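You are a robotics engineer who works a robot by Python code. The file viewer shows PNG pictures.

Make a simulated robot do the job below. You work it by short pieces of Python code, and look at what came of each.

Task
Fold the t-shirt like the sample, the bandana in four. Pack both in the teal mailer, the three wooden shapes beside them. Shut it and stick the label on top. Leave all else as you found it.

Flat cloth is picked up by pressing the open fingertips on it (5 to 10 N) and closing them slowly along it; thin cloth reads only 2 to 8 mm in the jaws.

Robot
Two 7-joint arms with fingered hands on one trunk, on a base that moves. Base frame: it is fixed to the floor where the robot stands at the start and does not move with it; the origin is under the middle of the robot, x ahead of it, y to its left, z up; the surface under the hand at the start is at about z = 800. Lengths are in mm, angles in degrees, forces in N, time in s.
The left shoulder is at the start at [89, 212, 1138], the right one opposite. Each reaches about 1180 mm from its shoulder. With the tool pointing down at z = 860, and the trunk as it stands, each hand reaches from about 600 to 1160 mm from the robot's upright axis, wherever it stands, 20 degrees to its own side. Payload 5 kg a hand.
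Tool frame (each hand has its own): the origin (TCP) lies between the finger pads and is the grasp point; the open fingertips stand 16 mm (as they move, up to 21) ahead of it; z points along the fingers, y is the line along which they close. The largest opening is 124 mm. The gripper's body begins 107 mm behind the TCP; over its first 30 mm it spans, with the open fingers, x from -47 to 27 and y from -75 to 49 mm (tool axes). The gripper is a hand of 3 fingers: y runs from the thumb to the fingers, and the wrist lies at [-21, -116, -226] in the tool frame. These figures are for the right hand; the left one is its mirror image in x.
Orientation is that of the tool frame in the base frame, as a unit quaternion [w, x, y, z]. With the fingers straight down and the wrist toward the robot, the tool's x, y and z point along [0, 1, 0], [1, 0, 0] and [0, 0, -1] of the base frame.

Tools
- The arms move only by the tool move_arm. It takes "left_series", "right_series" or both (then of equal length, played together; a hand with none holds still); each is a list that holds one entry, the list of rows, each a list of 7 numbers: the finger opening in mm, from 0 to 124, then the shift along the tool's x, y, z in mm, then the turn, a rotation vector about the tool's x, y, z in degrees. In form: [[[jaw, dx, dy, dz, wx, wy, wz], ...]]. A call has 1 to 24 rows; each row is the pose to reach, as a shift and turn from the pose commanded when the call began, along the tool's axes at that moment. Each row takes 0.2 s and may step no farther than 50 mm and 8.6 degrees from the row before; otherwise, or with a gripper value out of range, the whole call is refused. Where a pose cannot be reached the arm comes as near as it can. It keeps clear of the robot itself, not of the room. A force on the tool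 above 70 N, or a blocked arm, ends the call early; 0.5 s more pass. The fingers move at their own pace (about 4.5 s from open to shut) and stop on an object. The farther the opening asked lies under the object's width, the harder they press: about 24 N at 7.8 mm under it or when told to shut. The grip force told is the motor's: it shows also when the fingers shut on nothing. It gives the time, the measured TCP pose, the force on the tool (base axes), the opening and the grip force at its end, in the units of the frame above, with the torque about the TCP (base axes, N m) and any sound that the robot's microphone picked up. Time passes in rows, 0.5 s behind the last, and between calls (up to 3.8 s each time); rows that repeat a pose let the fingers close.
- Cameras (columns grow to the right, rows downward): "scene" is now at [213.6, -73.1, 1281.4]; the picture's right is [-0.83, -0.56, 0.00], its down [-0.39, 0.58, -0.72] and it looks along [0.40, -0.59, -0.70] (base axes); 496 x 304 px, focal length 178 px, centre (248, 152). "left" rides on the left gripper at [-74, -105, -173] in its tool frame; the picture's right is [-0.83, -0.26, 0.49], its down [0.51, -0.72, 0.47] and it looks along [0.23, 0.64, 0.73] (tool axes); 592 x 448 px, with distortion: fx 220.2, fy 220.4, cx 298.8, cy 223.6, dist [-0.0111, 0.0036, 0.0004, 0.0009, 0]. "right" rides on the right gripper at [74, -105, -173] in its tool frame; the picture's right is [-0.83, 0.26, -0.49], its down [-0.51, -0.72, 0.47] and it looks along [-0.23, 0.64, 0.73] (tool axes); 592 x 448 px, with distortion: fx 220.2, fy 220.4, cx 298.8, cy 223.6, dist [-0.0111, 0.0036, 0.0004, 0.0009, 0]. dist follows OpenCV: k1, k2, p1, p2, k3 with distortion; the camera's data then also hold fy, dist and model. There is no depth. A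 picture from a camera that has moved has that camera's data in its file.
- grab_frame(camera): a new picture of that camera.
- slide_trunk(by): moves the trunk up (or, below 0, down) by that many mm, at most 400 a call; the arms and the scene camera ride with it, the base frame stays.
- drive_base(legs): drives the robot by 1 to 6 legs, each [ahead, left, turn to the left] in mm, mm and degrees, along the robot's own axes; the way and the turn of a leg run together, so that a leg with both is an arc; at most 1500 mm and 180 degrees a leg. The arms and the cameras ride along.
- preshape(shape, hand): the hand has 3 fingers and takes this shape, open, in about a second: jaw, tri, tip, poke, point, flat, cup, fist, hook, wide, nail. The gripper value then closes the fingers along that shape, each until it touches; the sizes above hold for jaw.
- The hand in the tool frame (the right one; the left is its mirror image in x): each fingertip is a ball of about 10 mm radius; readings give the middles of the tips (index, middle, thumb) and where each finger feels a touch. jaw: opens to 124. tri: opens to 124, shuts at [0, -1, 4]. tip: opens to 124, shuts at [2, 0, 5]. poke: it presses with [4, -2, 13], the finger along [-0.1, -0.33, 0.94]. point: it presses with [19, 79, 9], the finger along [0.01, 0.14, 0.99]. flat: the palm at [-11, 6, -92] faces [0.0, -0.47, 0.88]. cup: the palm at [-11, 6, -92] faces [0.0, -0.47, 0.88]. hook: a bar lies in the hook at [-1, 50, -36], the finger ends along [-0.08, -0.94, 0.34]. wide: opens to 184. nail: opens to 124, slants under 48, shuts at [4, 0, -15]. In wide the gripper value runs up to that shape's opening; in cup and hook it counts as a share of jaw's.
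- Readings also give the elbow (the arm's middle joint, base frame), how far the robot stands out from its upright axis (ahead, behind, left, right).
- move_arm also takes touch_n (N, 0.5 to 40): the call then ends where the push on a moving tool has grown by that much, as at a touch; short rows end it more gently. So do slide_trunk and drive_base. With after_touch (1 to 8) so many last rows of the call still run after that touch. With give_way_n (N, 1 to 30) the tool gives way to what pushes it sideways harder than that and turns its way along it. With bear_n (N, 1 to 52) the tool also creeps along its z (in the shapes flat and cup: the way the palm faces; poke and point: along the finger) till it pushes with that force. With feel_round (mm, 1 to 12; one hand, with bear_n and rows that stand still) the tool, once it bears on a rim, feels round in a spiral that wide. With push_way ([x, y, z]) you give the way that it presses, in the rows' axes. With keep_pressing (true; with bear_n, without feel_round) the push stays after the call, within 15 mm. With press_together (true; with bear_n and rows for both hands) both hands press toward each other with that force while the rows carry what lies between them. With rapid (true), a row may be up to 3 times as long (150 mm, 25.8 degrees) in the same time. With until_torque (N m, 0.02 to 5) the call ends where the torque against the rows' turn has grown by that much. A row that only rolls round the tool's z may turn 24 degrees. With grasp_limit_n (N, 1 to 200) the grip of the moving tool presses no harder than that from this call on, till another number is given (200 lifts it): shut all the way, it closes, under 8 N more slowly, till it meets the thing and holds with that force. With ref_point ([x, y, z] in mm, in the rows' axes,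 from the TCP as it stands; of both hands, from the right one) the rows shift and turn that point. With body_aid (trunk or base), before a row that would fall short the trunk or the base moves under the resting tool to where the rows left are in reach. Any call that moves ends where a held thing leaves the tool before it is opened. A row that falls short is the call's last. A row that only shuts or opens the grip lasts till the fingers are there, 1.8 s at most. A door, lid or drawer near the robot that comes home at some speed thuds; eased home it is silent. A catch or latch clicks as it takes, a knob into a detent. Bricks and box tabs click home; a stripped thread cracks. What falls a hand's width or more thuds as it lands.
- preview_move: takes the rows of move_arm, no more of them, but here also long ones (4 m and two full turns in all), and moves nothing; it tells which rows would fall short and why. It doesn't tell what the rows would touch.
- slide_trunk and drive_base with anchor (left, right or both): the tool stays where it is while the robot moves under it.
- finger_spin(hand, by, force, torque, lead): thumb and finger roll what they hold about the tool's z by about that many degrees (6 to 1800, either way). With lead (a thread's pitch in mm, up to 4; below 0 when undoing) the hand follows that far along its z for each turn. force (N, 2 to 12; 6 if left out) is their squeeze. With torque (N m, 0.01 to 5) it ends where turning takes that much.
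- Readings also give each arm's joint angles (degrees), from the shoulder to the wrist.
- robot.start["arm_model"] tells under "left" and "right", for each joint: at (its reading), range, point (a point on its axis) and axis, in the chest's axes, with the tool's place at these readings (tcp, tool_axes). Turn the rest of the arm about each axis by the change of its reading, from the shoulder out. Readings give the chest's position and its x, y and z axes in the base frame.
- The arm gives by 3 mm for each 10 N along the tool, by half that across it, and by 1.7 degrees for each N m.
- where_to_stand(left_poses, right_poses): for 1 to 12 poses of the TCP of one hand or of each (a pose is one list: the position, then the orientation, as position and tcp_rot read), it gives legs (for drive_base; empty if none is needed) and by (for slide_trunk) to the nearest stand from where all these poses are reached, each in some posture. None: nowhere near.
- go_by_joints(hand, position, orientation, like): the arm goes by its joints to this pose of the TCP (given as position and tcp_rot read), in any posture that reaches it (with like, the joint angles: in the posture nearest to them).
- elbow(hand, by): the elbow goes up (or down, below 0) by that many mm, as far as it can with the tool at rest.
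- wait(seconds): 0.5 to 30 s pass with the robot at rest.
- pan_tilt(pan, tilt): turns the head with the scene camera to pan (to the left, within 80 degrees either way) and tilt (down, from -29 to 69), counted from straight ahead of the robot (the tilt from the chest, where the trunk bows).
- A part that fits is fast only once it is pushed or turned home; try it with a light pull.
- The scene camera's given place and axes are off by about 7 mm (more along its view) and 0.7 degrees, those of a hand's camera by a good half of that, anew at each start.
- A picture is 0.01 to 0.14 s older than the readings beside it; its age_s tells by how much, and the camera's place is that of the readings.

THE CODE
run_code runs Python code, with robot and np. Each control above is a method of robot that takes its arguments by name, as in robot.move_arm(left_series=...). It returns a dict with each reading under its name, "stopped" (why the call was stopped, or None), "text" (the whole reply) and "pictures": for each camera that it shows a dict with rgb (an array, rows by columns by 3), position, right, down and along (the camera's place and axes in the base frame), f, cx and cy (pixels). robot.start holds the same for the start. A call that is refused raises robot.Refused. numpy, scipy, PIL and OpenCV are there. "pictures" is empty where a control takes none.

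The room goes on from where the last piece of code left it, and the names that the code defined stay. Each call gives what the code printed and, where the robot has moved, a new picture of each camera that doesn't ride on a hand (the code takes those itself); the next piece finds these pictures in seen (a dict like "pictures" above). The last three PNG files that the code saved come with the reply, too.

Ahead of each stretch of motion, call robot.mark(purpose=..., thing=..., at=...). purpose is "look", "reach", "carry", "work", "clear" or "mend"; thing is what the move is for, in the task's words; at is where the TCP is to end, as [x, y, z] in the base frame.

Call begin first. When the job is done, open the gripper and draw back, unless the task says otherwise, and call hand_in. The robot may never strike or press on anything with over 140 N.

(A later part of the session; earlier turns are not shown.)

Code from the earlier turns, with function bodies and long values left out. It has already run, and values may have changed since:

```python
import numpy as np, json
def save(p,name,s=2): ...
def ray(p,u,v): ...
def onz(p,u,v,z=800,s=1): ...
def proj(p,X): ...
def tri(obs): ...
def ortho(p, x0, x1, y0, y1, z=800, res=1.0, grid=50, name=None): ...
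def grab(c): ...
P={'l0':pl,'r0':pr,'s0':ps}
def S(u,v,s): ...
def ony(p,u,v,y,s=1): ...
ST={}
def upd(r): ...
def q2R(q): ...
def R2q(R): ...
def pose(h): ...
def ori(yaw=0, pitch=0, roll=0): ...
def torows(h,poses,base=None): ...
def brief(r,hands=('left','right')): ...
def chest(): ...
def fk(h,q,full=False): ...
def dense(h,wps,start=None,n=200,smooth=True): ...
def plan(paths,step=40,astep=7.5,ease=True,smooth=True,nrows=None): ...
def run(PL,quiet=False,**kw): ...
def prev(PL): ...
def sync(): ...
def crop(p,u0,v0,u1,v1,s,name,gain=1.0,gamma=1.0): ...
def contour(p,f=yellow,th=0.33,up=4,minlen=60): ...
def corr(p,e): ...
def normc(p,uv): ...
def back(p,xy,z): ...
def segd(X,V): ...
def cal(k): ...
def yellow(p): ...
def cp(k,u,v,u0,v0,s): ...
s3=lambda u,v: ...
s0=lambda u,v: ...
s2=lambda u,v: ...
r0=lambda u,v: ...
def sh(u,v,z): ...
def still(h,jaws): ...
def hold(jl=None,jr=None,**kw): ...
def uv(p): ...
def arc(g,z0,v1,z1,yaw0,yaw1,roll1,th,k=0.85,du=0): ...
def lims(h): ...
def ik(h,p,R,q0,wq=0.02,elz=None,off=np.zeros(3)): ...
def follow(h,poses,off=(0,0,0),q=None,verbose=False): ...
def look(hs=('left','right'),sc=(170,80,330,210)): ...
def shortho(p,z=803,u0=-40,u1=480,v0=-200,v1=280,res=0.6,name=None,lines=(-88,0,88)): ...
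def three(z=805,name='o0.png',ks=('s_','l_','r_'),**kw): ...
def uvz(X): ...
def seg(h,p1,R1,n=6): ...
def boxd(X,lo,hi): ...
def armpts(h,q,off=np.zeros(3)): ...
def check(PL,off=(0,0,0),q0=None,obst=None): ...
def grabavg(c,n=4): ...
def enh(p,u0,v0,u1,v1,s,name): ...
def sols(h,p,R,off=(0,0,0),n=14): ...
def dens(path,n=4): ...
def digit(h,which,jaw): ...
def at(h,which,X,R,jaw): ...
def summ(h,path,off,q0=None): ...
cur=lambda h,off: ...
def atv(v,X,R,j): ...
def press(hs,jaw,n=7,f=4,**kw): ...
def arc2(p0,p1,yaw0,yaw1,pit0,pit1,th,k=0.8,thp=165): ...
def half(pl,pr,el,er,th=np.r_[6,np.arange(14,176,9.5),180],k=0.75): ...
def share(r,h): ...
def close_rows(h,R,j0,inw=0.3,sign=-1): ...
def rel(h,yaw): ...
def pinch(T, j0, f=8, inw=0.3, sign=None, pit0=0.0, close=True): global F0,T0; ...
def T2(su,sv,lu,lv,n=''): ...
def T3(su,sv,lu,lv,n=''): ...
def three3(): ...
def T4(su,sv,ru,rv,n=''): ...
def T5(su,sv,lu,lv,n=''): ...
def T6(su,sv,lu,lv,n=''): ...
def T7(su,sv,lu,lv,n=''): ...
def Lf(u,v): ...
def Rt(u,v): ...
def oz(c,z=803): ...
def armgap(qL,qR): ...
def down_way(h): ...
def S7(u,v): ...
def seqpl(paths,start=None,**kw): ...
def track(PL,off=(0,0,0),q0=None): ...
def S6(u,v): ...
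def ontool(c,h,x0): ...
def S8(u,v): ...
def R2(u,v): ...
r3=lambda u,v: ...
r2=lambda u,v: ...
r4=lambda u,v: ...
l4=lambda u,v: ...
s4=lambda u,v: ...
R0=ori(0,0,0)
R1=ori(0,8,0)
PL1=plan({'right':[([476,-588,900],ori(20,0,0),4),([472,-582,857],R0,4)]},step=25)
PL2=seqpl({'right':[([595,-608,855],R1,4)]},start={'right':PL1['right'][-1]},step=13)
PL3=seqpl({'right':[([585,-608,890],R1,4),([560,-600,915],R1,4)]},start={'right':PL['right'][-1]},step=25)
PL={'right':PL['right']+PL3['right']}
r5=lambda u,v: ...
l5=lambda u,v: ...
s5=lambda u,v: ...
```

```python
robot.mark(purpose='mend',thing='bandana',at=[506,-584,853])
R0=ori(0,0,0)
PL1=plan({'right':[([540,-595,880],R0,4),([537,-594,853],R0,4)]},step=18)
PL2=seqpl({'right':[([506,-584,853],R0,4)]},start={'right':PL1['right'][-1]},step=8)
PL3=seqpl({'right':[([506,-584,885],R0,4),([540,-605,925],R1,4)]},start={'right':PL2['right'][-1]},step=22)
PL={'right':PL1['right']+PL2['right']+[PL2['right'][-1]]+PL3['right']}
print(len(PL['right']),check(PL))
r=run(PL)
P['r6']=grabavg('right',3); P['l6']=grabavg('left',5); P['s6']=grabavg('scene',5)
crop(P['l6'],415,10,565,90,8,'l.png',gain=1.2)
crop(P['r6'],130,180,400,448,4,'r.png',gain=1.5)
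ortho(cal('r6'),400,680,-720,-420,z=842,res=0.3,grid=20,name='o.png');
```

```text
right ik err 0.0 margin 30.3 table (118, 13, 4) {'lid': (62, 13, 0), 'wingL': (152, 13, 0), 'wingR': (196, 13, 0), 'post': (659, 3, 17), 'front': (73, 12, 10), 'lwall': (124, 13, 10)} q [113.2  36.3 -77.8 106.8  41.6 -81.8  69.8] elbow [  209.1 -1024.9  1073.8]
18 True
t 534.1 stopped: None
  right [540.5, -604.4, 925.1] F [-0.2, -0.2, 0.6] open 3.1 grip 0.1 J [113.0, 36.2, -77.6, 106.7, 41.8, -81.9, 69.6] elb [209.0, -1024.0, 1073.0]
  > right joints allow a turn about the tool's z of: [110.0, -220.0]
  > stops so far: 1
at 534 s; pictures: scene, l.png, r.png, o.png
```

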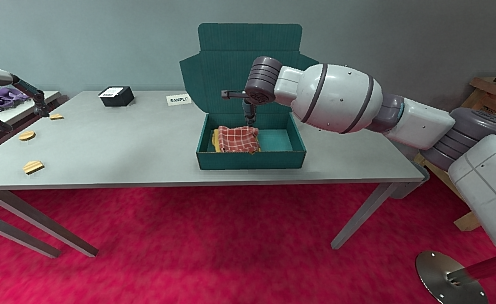

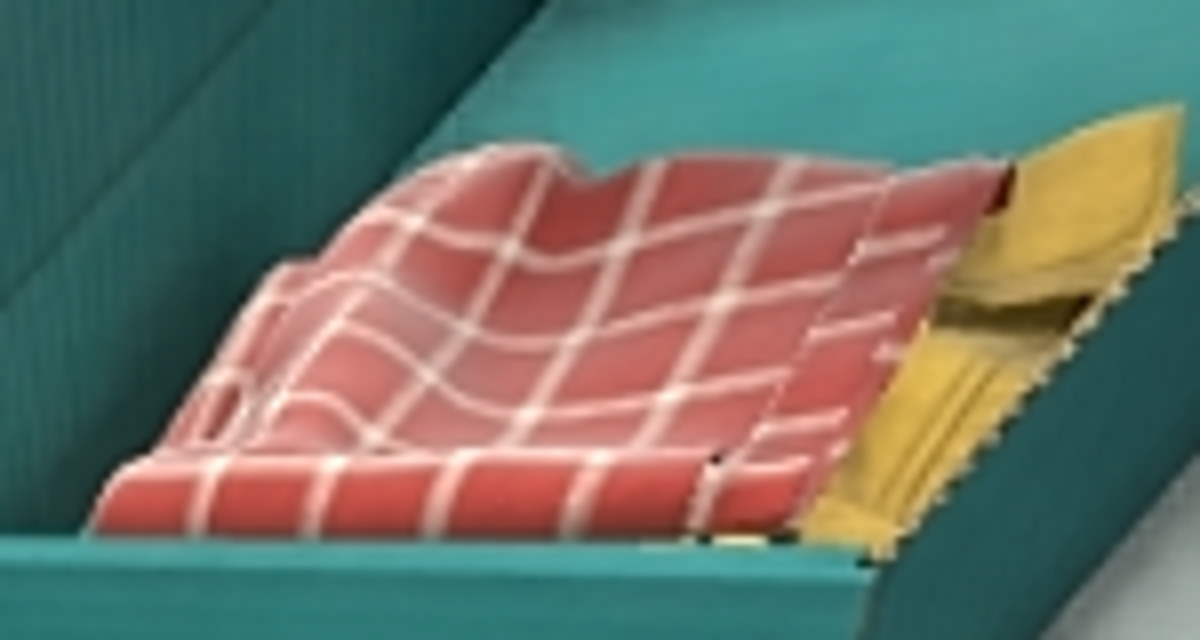

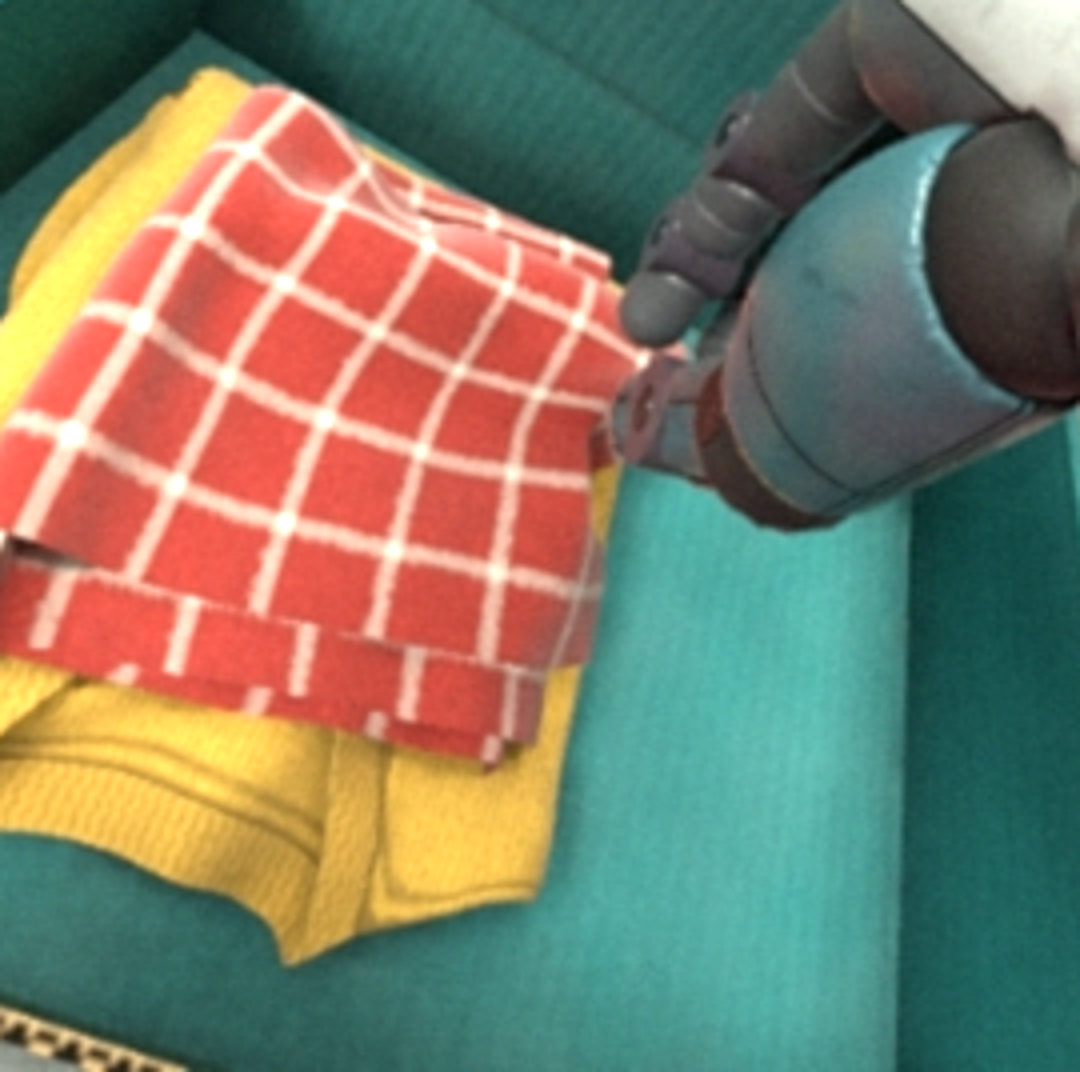

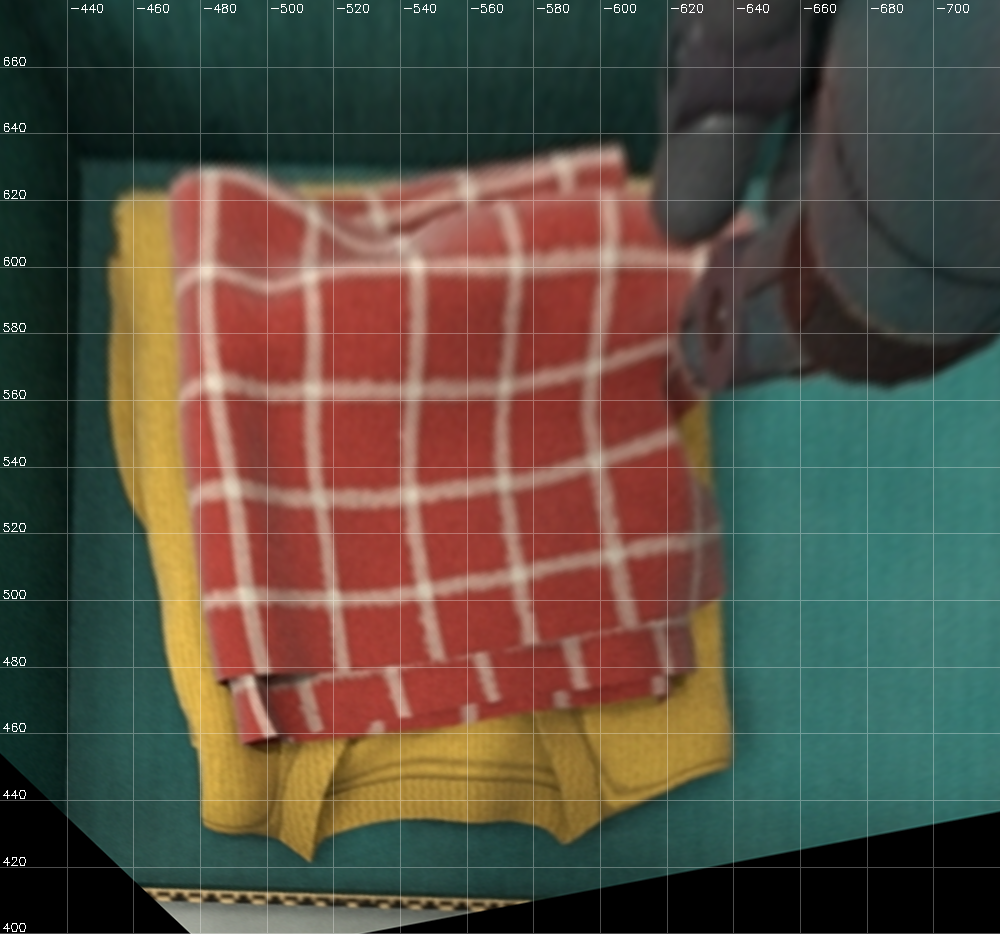

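```python
robot.mark(purpose='work',thing='bandana',at=[588,-565,850])
Rp=ori(0,5,0)
PL=plan({'right':[([584,-568,905],Rp,4),([588,-565,872],Rp,4)]},step=25)
PL2=seqpl({'right':[([588,-565,842],Rp,4)]},start={'right':PL['right'][-1]},step=8,ease=False)
print(check({'right':PL['right']+PL2['right']}))
r=run(PL,quiet=True)
r=run(plan({'right':[([588,-565,842],Rp,4)]},step=8,ease=False),touch_n=3)
z0=pose('right')[0][2]
r=run(plan({'right':[([587,-565,890],Rp,4),([560,-570,925],Rp,4)]},step=25))
P['r7']=grabavg('right',3); P['l7']=grabavg('left',5)
crop(P['l7'],415,10,565,90,8,'l.png',gain=1.2)
crop(P['r7'],130,180,400,448,4,'r.png',gain=1.5)
```

```text
right ik err 0.0 margin 33.4 table (108, 13, 8) {'lid': (25, 13, 4), 'wingL': (105, 13, 4), 'wingR': (200, 13, 0), 'post': (670, 3, 0), 'front': (82, 6, 8), 'lwall': (101, 10, 8)} q [109.3  28.8 -80.4  94.3  39.3 -76.   68.3] elbow [ 231.5 -969.8 1037.7]
True
t 537.2 stopped: None
  right [588.5, -564.7, 841.9] F [-0.1, 0.4, 0.5] open 3.1 grip 0.1 J [109.3, 28.8, -80.5, 94.2, 39.3, -75.8, 68.4] elb [232.0, -970.0, 1036.9]
  > right joints allow a turn about the tool's z of: [120.0, -210.0]
  > stops so far: 1
t 538.7 stopped: None
  right [559.8, -569.5, 924.7] F [-0.3, 0.1, 0.4] open 3.1 grip 0.1 J [114.0, 30.9, -77.6, 100.4, 44.2, -82.4, 68.3] elb [230.9, -986.1, 1076.1]
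  > right joints allow a turn about the tool's z of: [120.0, -210.0]
  > stops so far: 1
at 539 s; pictures: scene, l.png, r.png
```

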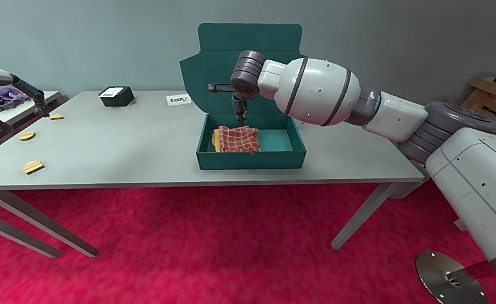

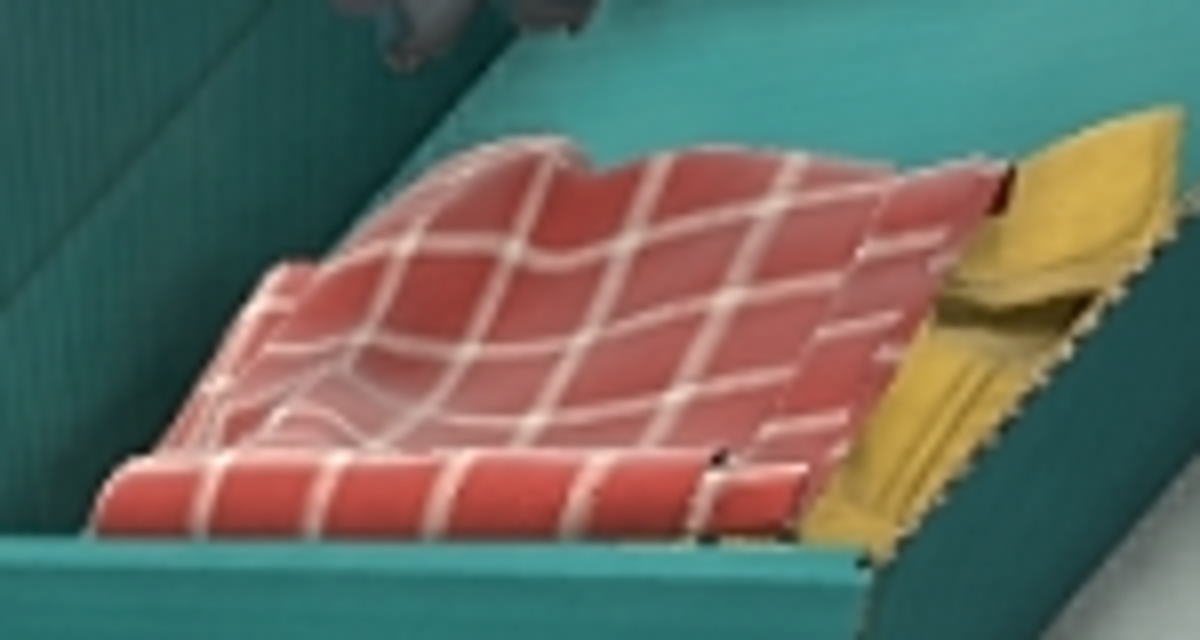

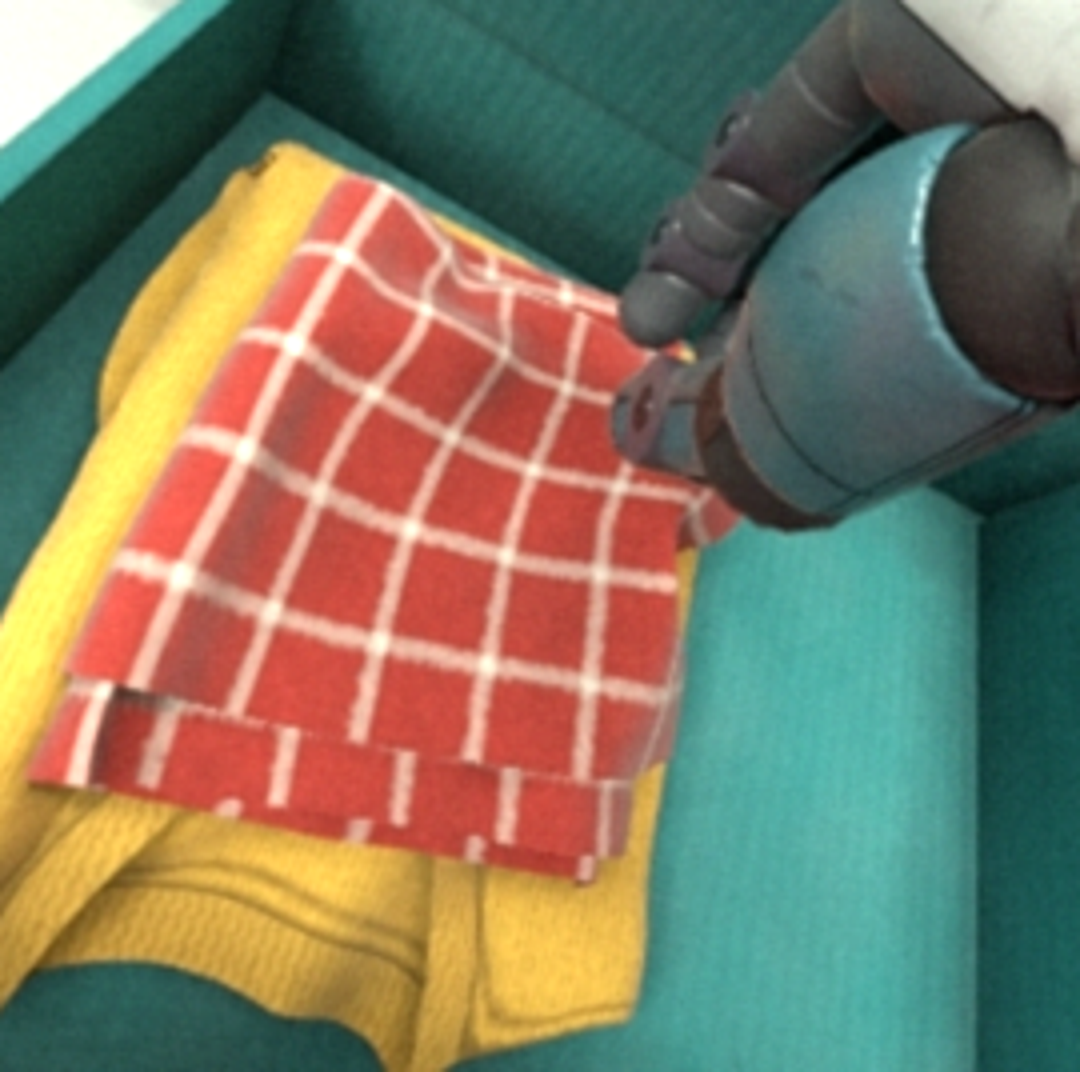

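```python
P['l8']=grabavg('left',8); P['s8']=grabavg('scene',8)
crop(P['l8'],160,285,310,400,9,'l.png')
crop(P['s8'],10,105,90,180,14,'s.png')
ortho(cal('l8'),400,900,130,450,z=812,res=0.45,grid=20,name='o.png');
```

```text
at 539 s; pictures: l.png, s.png, o.png
```

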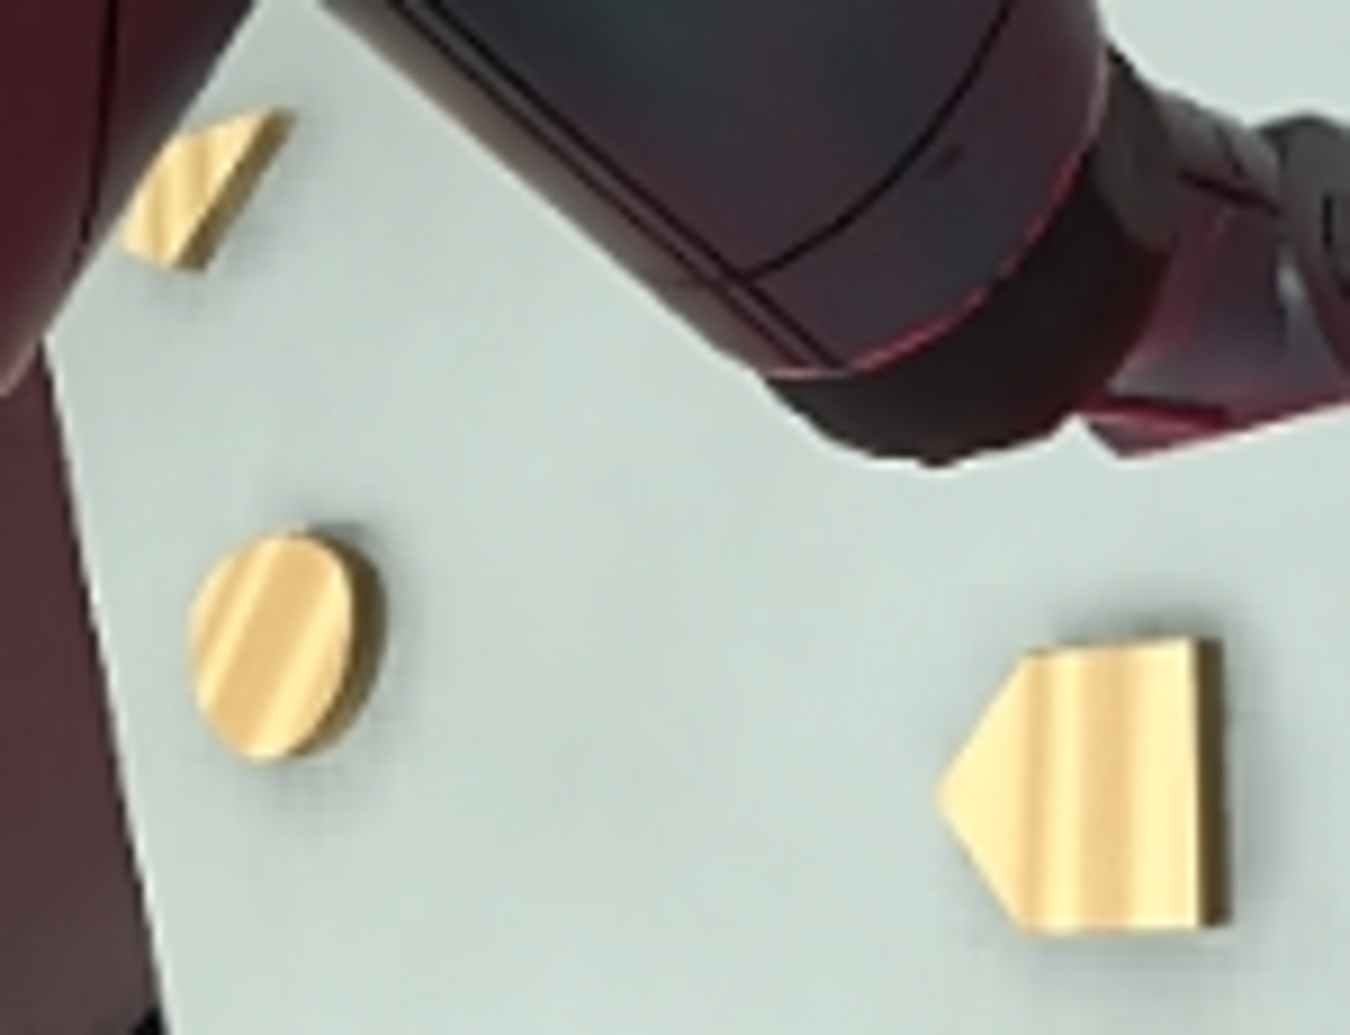

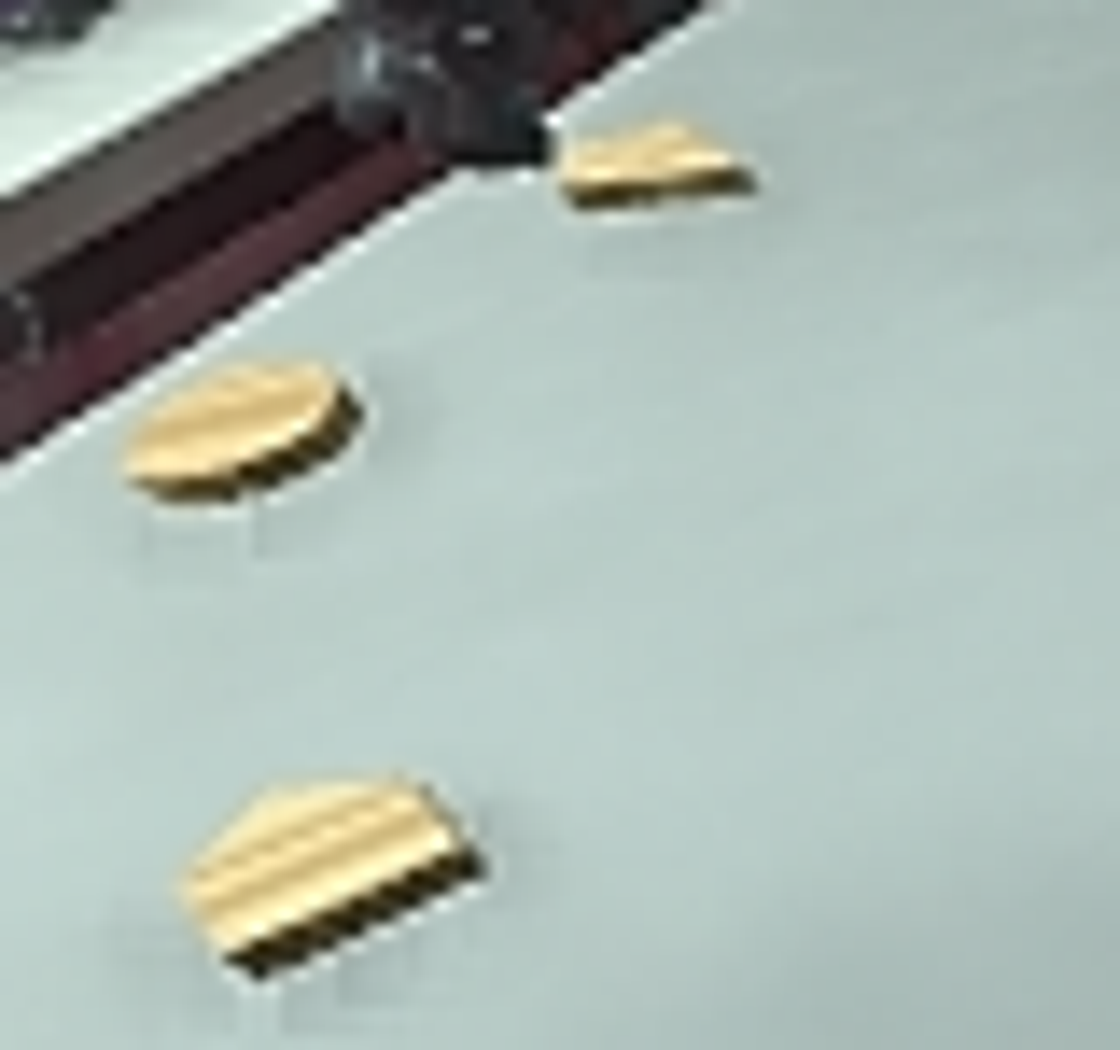

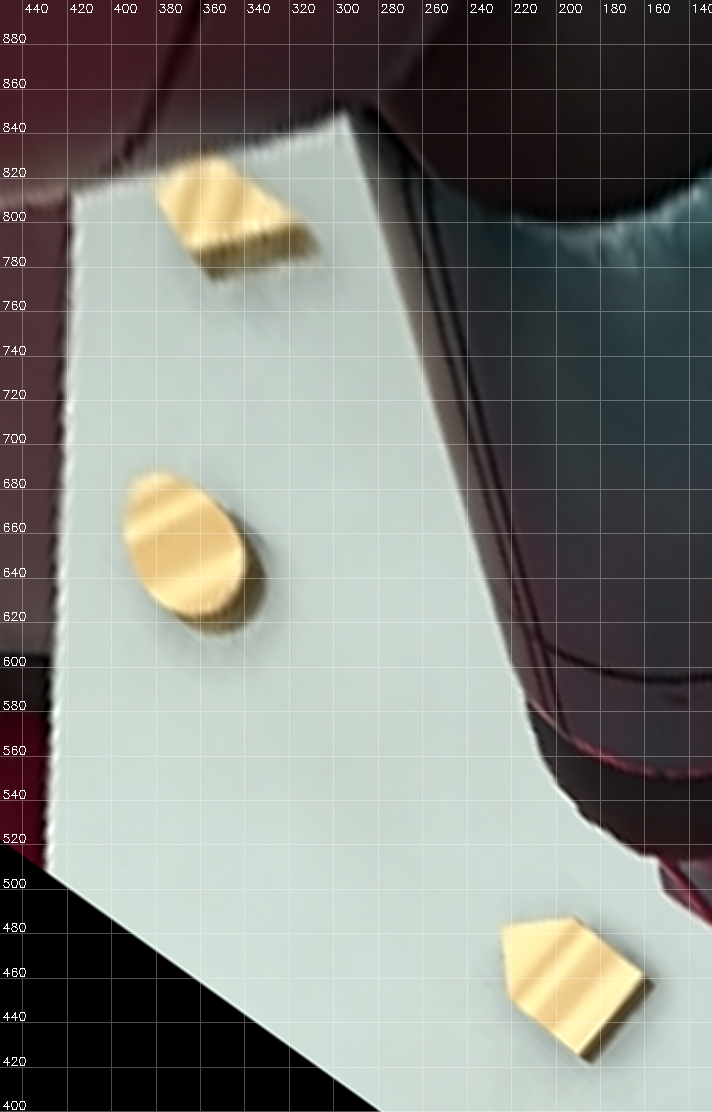

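```python
print({k:v for k,v in ST.items() if k not in('text','pictures')})
print(lims('left'),lims('right'))
```

```text
{'stopped': None, 'time': 538.7, 'left_position': [418.3, 16.8, 1030.1], 'left_tcp_rot': [0.0, 0.841, 0.541, 0.002], 'left_wrist_force': [0.1, -0.4, 0.1], 'left_torque': [0.05, 0.05, 0.02], 'left_opening': 58.8, 'left_grip_force': 0.0, 'left_shape': 'jaw', 'left_fingertips': [[-8.7, 39.8, 4.7], [14.6, 39.1, 5.4], [-0.4, -40.2, 2.9]], 'left_joint angles': [111.8, 82.1, -62.6, 92.8, 98.4, -69.9, -15.2], 'left_elbow': [-104.2, 119.9, 1135.8], 'right_position': [559.8, -569.5, 924.7], 'right_tcp_rot': [0.031, 0.706, 0.706, 0.033], 'right_wrist_force': [-0.3, 0.1, 0.4], 'right_torque': [-0.03, 0.0, -0.01], 'right_opening': 3.1, 'right_grip_force': 0.1, 'right_shape': 'jaw', 'right_fingertips': [[8.0, 12.6, 5.0], [-15.8, 12.0, 5.0], [0.6, -12.0, 3.8]], 'right_joint angles': [114.0, 30.9, -77.6, 100.4, 44.2, -82.4, 68.3], 'right_elbow': [230.9, -986.1, 1076.1], 'trunk travel left (down, up)': [-331.0, 233.0], 'robot x, y, heading': [-282.9, -561.4, 0.3], 'stands out': [900.0, 290.0, 770.0, 510.0], 'chest position': [-213.0, -562.3, 1150.2], 'chest axes': [[0.8338, 0.0076, -0.5521], [-0.0092, 1.0, 0.0], [0.552, 0.0051, 0.8338]], 'head pan, tilt': [-5.1, 42.1], 'arm_model': {'left': {'at': [127.15, 20.62, -82.07, 113.62, 59.89, -97.99, 88.89], 'range': [[-66.0, 170.0], [-23.0, 147.0], [-147.0, 147.0], [2.0, 144.0], [-164.0, 164.0], [-115.0, 115.0], [-172.0, 172.0]], 'point': [[20.0, 127.9, 0.0], [20.0, 211.7, 0.0], [127.1, 262.3, 81.1], [383.9, 346.9, 281.9], [394.2, 205.2, 314.6], [358.0, -92.3, 334.8], [409.7, -92.1, 316.2]], 'axis': [[0.0, -1.0, 0.0], [-0.604, 0.0, 0.797], [-0.746, -0.3521, -0.5653], [0.6369, -0.1291, -0.7601], [0.1205, 0.9904, -0.0672], [-0.3392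, -0.0226, -0.9404], [-0.9407, -0.0028, 0.3394]], 'slides': [False, False, False, False, False, False, False], 'tcp': [578.4, -113.0, 209.4], 'tool_axes': [[-0.0037, 1.0, -0.002], [0.8371, 0.0042, 0.547], [0.547, 0.0004, -0.8371]]}, 'right': {'at': [50.89, 142.49, -55.74, 134.6, -32.58, 5.07, 149.07], 'range': [[-66.0, 170.0], [-23.0, 147.0], [-147.0, 147.0], [2.0, 144.0], [-164.0, 164.0], [-115.0, 115.0], [-172.0, 172.0]], 'point': [[20.0, -128.0, 0.0], [20.0, -211.7, 0.0], [-68.3, -299.1, 71.8], [-247.7, -526.6, 243.7], [-108.5, -564.2, 221.8], [180.7, -576.0, 141.9], [232.4, -575.7, 123.2]], 'axis': [[0.0, -1.0, 0.0], [-0.6308, 0.0, -0.7759], [-0.6155, -0.6089, 0.5004], [0.2554, 0.4466, 0.8575], [0.9631, -0.0393, -0.2663], [0.1693, 0.8576, 0.4856], [0.9408, 0.0062, -0.3389]], 'slides': [False, False, False, False, False, False, False], 'tcp': [400.9, -553.1, 16.6], 'tool_axes': [[-0.0057, 1.0, 0.0024], [0.8369, 0.0035, 0.5474], [0.5474, 0.0051, -0.8369]]}}, "left joints allow a turn about the tool's z of": [130.0, -190.0], "right joints allow a turn about the tool's z of": [120.0, -210.0], 'left_mean force': [-0.12, 0.07, 0.05], 'right_mean force': [-0.47, -0.12, 4.58], 'the left forearm leant on something, up to 23 N': '', 'stops so far': 1, 'stopped in row 6 (left hand)': 'the arm was blocked (forearm on something outside); the commanded pose is now the measured one', 'left hand out of reach, approached as far as the arm can': 'row 3 (row 3: joint 4 at its end (1 is at the shoulder); short by 8.0 mm and 2.0 degrees)', 'the left forearm leant on something, up to 10 N': '', 'stopped in row 1 (left hand)': 'the held thing left the tool; the commanded pose is now the measured one', 'stopped in row 6 (right hand)': 'the held thing left the tool; the commanded pose is now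 the measured one', 'right_still pressing with': 6, 'right_touch': [[14.3, 10.7, 14.9], None, None], 'stopped in row 5 (right hand)': 'the held thing left the tool; the commanded pose is now the measured one', 'stopped in row 4 (right hand)': "the force on the tool changed by as much as was asked; the commanded pose now lies on the row's line, as far along as the tool got", 'stopped in row 3 (right hand)': 'the held thing left the tool; the commanded pose is now the measured one'}
(array([ -66.,  -23., -147.,    2., -164., -115., -172.]), array([170., 147., 147., 144., 164., 115., 172.])) (array([ -66.,  -23., -147.,    2., -164., -115., -172.]), array([170., 147., 147., 144., 164., 115., 172.]))
at 539 s; pictures: none, as the robot has not moved
```

```python
def test_stand(bx,by,verbose=True):
    off=np.array([bx+283,by+561.4,0.])
    T=[('pent',[460,195,818],-40),('oval',[656,367,818],-60),('trap',[810,352,818],14),('p1',[602,-705,822],-90),('p2',[536,-705,822],-90),('p3',[466,-705,822],-90),('label',[900,120,890],0)]
    q=np.array(ST['left_joint angles']); lo,hi=lims('left')
    for n,p,y in T:
        qq,e1,e2=ik('left',np.array(p,float),ori(y),q,off=off)
        X,rad=armpts('left',qq,off); d=boxd(X,[340,-1240,0],[1140,460,800])-rad
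        print(' ',n,round(e1,1),round(e2,1),'m',round(float(np.min(np.minimum(qq-lo,hi-qq)))),qq,'elb',fk('left',qq,True)[2][3]+off,'tab',round(d.min()))
for b in [(-200,-200),(-150,-200),(-150,-300),(-120,-250)]:
    print(b); test_stand(*b)
q=lambda R: [float(v) for v in np.roll(R.as_quat(),1)]
r=robot.where_to_stand(left_poses=[[460,195,818]+q(ori(-40)),[656,367,818]+q(ori(-60)),[810,352,818]+q(ori(14)),[602,-705,822]+q(ori(-90)),[466,-705,822]+q(ori(-90))])
print(r['text'])
```

```text
(-200, -200)
  pent 0.0 0.0 m 33 [ 97.2  80.1 -72.6 111.4  90.5 -47.3 -12.9] elb [ -10.9  477.4 1097.3] tab 83
  oval 0.0 0.0 m 36 [103.6  52.2 -60.9  46.7 107.4 -78.5 -72.6] elb [ 186.2  372.6 1047. ] tab 83
  trap 0.0 0.0 m 42 [111.1  42.5 -75.2  44.4  68.2 -52.2  18.3] elb [ 251.2  312.  1067. ] tab 83
  p1 33.1 5.2 m 0 [115.7 -23.  -90.   33.1 107.2 -51.  -42.6] elb [ 309.1 -205.2 1080.9] tab 91
  p2 9.3 1.5 m 0 [115.4 -23.  -89.9  39.1 103.1 -53.  -35.3] elb [ 308.9 -205.2 1079.3] tab 88
  p3 0.0 0.0 m 3 [109.6 -20.  -81.4  53.1  84.8 -57.8 -22.4] elb [ 312.3 -182.2 1039. ] tab 87
  label 0.0 0.0 m 27 [119.3  21.3 -78.6  28.7  74.7 -54.5   7.9] elb [ 341.3  155.8 1112.4] tab 155
(-150, -200)
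  pent 0.0 0.0 m 26 [ 97.2  85.8 -74.9 118.   89.9 -44.5 -11.3] elb [  -3.4  486.2 1116.7] tab 83
  oval 0.0 0.0 m 40 [ 99.4  60.5 -61.2  60.3 110.2 -75.1 -68.2] elb [ 178.1  414.1 1047.4] tab 83
  trap 0.0 0.0 m 58 [107.2  50.8 -72.1  59.8  63.4 -55.   25.9] elb [ 250.   363.2 1057.1] tab 83
  p1 14.7 2.4 m 0 [115.5 -23.  -89.9  37.6 104.2 -52.5 -37.2] elb [ 358.9 -205.2 1079.8] tab 89
  p2 0.0 0.0 m 2 [109.9 -21.5 -80.4  48.1  86.4 -58.2 -26.5] elb [ 358.  -193.5 1042.9] tab 87
  p3 0.0 0.0 m 6 [108.9 -17.4 -83.2  63.4  80.4 -57.3 -13.2] elb [ 368.8 -162.5 1031. ] tab 87
  label 0.0 0.0 m 50 [116.1  32.3 -76.1  51.6  66.6 -58.7  20.7] elb [ 353.1  241.2 1093. ] tab 155
(-150, -300)
  pent 0.0 0.0 m 35 [ 98.1  90.2 -76.5 109.  104.2 -45.1 -30.3] elb [ -36.4  389.8 1132.6] tab 83
  oval 0.0 0.0 m 31 [103.5  55.7 -59.3  38.7 108.8 -84.2 -82.4] elb [ 214.8  291.4 1055.5] tab 83
  trap 0.0 0.0 m 43 [109.5  49.9 -73.3  44.7  73.9 -51.1   9.3] elb [ 258.7  257.5 1067.9] tab 83
  p1 0.0 0.0 m 11 [109.7 -11.5 -78.3  52.9  89.4 -60.8 -32.5] elb [ 386.  -215.1 1036.1] tab 87
  p2 0.0 0.0 m 16 [108.8  -7.  -80.9  67.9  84.5 -59.2 -20.4] elb [ 392.1 -178.6 1025.2] tab 87
  p3 0.0 0.0 m 19 [107.8  -4.4 -82.5  80.1  78.5 -59.   -9.1] elb [ 393.  -157.5 1014.8] tab 87
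  label 0.0 0.0 m 42 [116.6  35.1 -75.5  43.8  73.4 -56.5   8.6] elb [ 341.9  161.5 1098.6] tab 155
(-120, -250)
  pent 0.0 0.0 m 27 [ 98.2  91.9 -77.7 117.5  97.4 -42.7 -20.9] elb [ -19.4  440.5 1137.9] tab 83
  oval 0.0 0.0 m 38 [ 98.2  63.8 -60.4  58.7 112.3 -77.1 -72.6] elb [ 184.9  378.4 1052.7] tab 83
  trap 0.0 0.0 m 59 [105.9  55.5 -71.4  61.3  66.3 -53.8  22.2] elb [ 249.7  338.6 1059.8] tab 83
  p1 0.0 0.0 m 7 [109.8 -16.4 -79.3  50.5  88.  -59.5 -29.7] elb [ 404.  -204.2 1039.4] tab 87
  p2 0.0 0.0 m 11 [108.9 -12.2 -81.9  65.3  82.7 -58.2 -17.3] elb [ 412.5 -170.8 1028.3] tab 87
  p3 0.0 0.0 m 13 [107.8 -10.  -83.5  77.2  76.4 -58.5  -5.9] elb [ 414.5 -153.1 1017.3] tab 87
  label 0.0 0.0 m 56 [114.4  38.9 -74.3  58.1  66.8 -59.5  20. ] elb [ 352.8  238.1 1086.7] tab 155
legs: [[375.0, 225.0, 0.0]]
by: 0.0
at 539 s; pictures: scene
```

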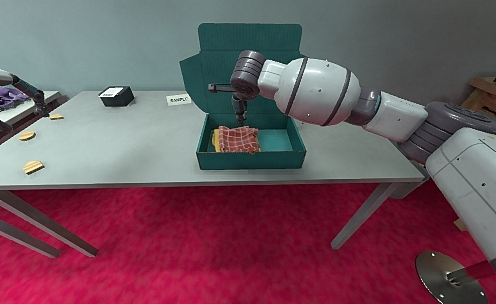

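```python
robot.mark(purpose='work',thing='bandana',at=[552,-612,843])
R0=ori(0,0,0)
A=plan({'right':[([553,-489,895],R0,45),([553,-489,843],R0,50)]},step=16)
B=seqpl({'right':[([553,-492,888],R0,50),([553,-550,900],R0,50),([553,-610,888],R0,50),([553,-612,843],R0,50)]},start={'right':A['right'][-1]},step=24)
C=seqpl({'right':[([550,-615,905],R0,50),([510,-720,985],ori(20,0,0),50),([450,-930,1000],ori(55,0,0),50)]},start={'right':B['right'][-1]},step=42)
print(len(A['right']),len(B['right']),len(C['right']))
print(check({'right':A['right']+B['right']+C['right']}))
```

```text
10 10 12
right ik err 0.0 margin 29.9 table (108, 13, 9) {'lid': (52, 13, 6), 'wingL': (69, 13, 6), 'wingR': (118, 13, 26), 'post': (487, 3, 31), 'front': (91, 6, 9), 'lwall': (37, 13, 9)} q [109.5  68.9 -61.6  98.3 103.6 -72.6 -27. ] elbow [    9.4 -1207.1  1106.8]
True
at 539 s; pictures: none, as the robot has not moved
```

```python
r=run({'right':A['right']+B['right']})
if not r['stopped']:
    robot.mark(purpose='clear',thing='bandana',at=[450,-930,1000])
    r=run(C)
P['r9']=grabavg('right',4); P['l9']=grabavg('left',5); P['s9']=grabavg('scene',5)
crop(P['l9'],415,10,565,90,8,'l.png',gain=1.2)
save(P['r9'],'r.png')
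crop(P['s9'],170,10,330,180,6,'s.png',gain=1.3)
```

```text
t 543.1 stopped: None
  right [553.5, -611.8, 842.8] F [0.0, 0.5, 0.9] open 49.6 grip 0.1 J [109.4, 34.7, -79.7, 99.3, 45.3, -77.8, 66.4] elb [211.1, -1013.0, 1043.9]
  > right joints allow a turn about the tool's z of: [120.0, -210.0]
  > stops so far: 1
t 546.3 stopped: None
  right [450.1, -929.4, 999.4] F [0.0, 0.3, 0.0] open 49.6 grip 0.1 J [110.6, 69.2, -63.1, 98.4, 104.3, -71.8, -27.4] elb [7.9, -1207.9, 1110.3]
  > right joints allow a turn about the tool's z of: [190.0, -140.0]
  > stops so far: 1
at 546 s; pictures: scene, l.png, r.png, s.png
```

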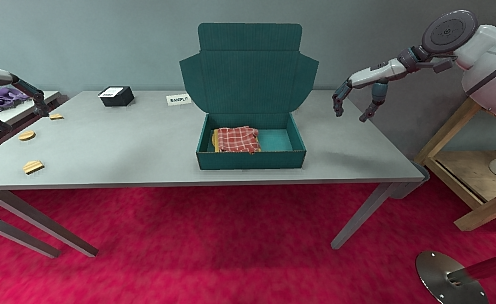

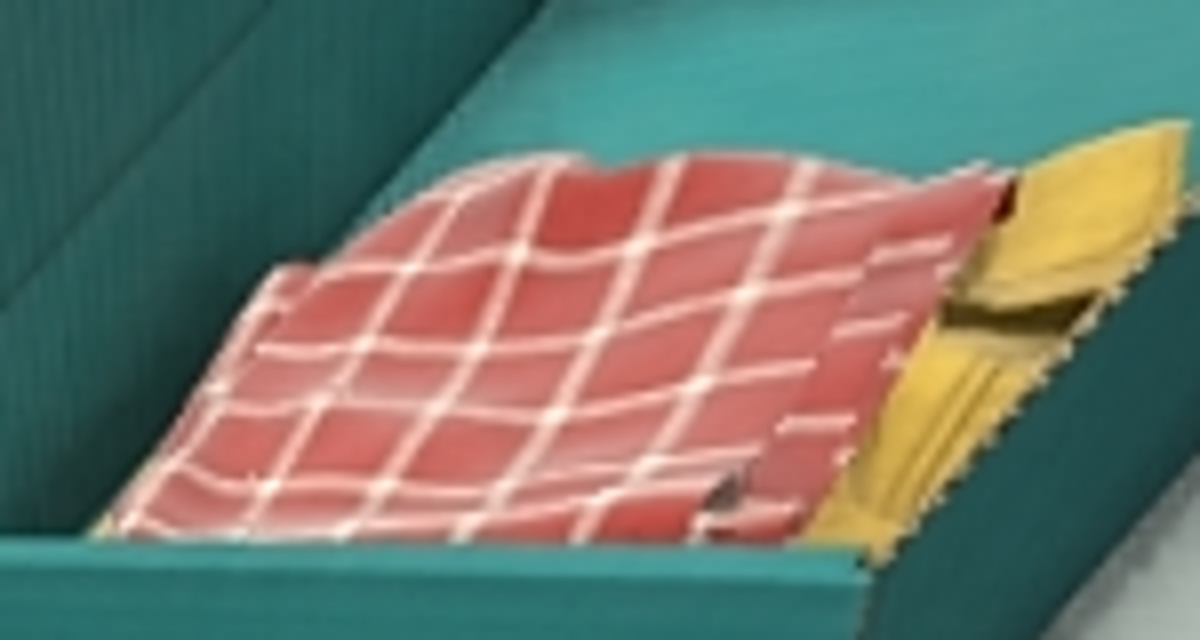

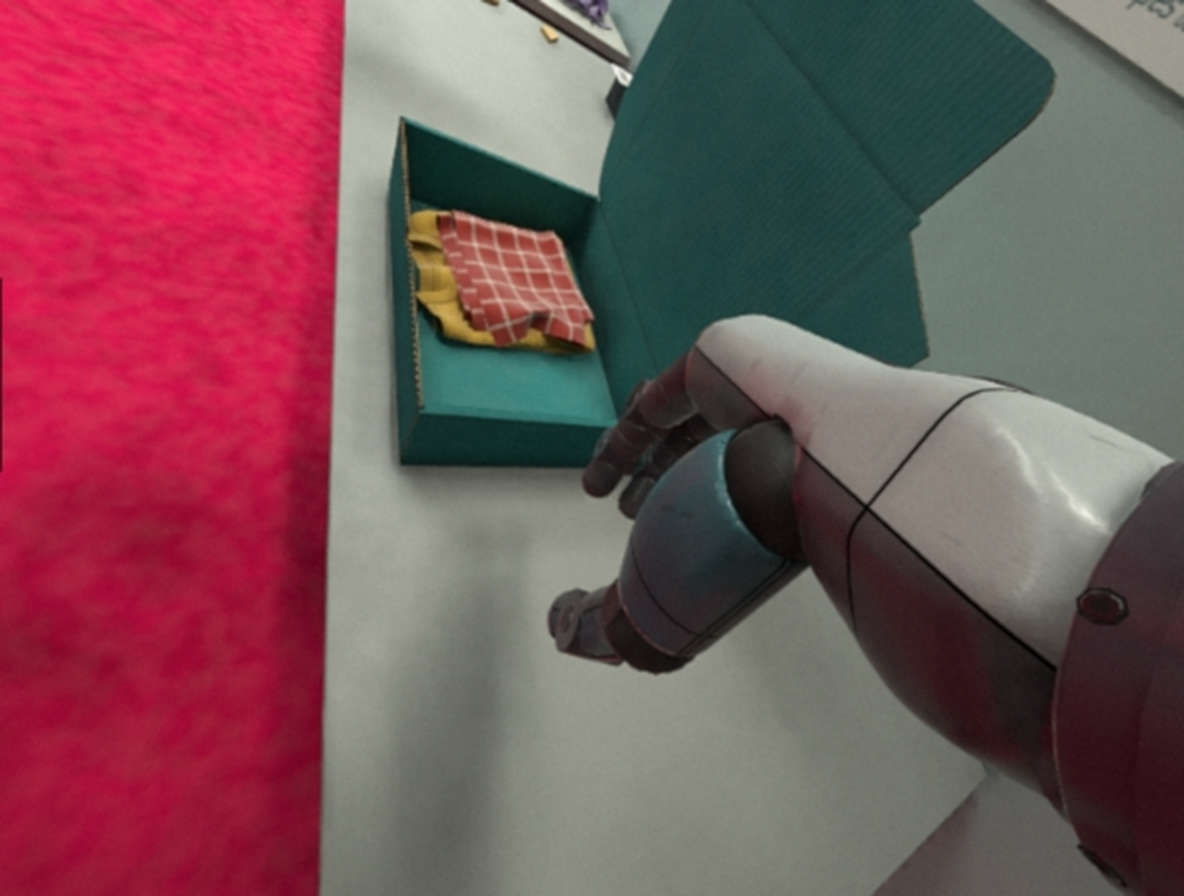

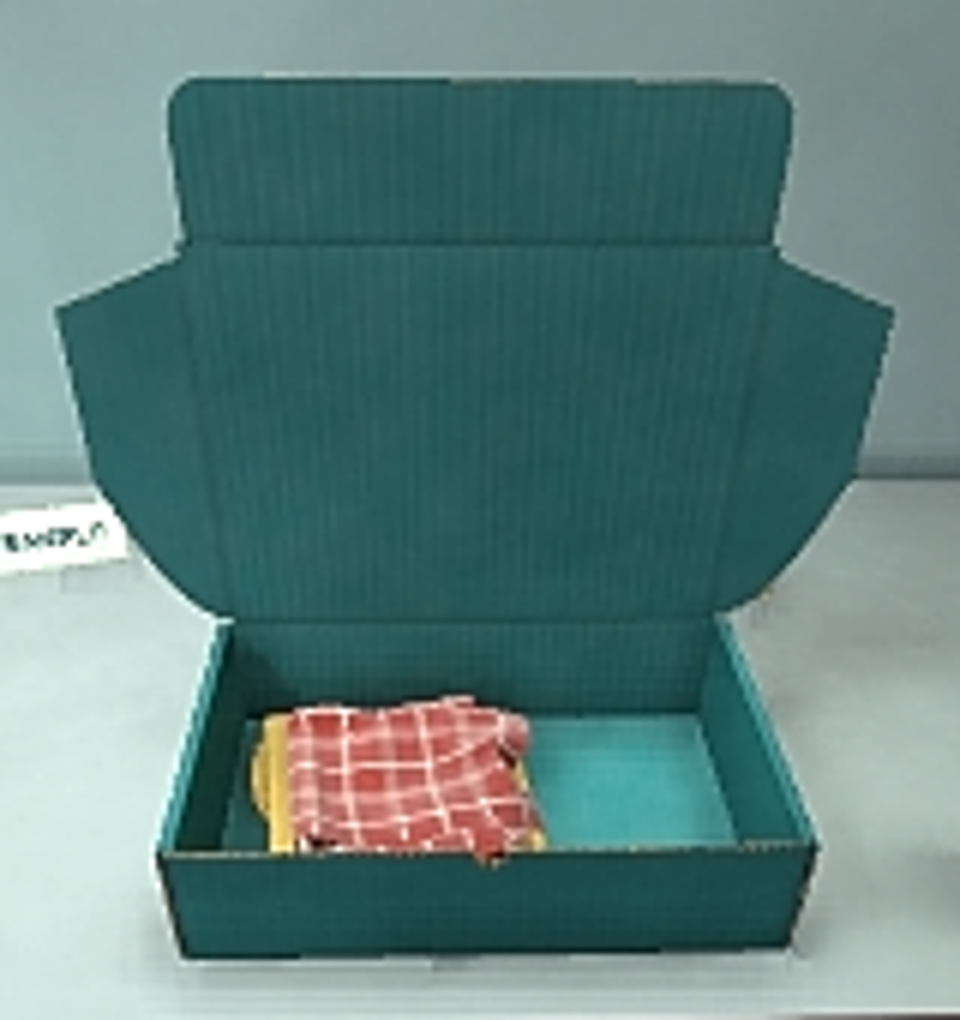

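```python
P['r9']=grabavg('right',8); P['l9']=grabavg('left',8); P['s9']=grabavg('scene',8)
crop(P['r9'],180,45,340,245,6,'r.png',gain=1.8)
crop(P['r9'],380,0,560,200,6,'r2.png',gain=1.8)
crop(P['l9'],330,0,592,140,5,'l.png',gain=1.4)
s9=lambda u,v: cp('s9',u,v,170,10,6)
```

```text
at 546 s; pictures: r.png, r2.png, l.png
```

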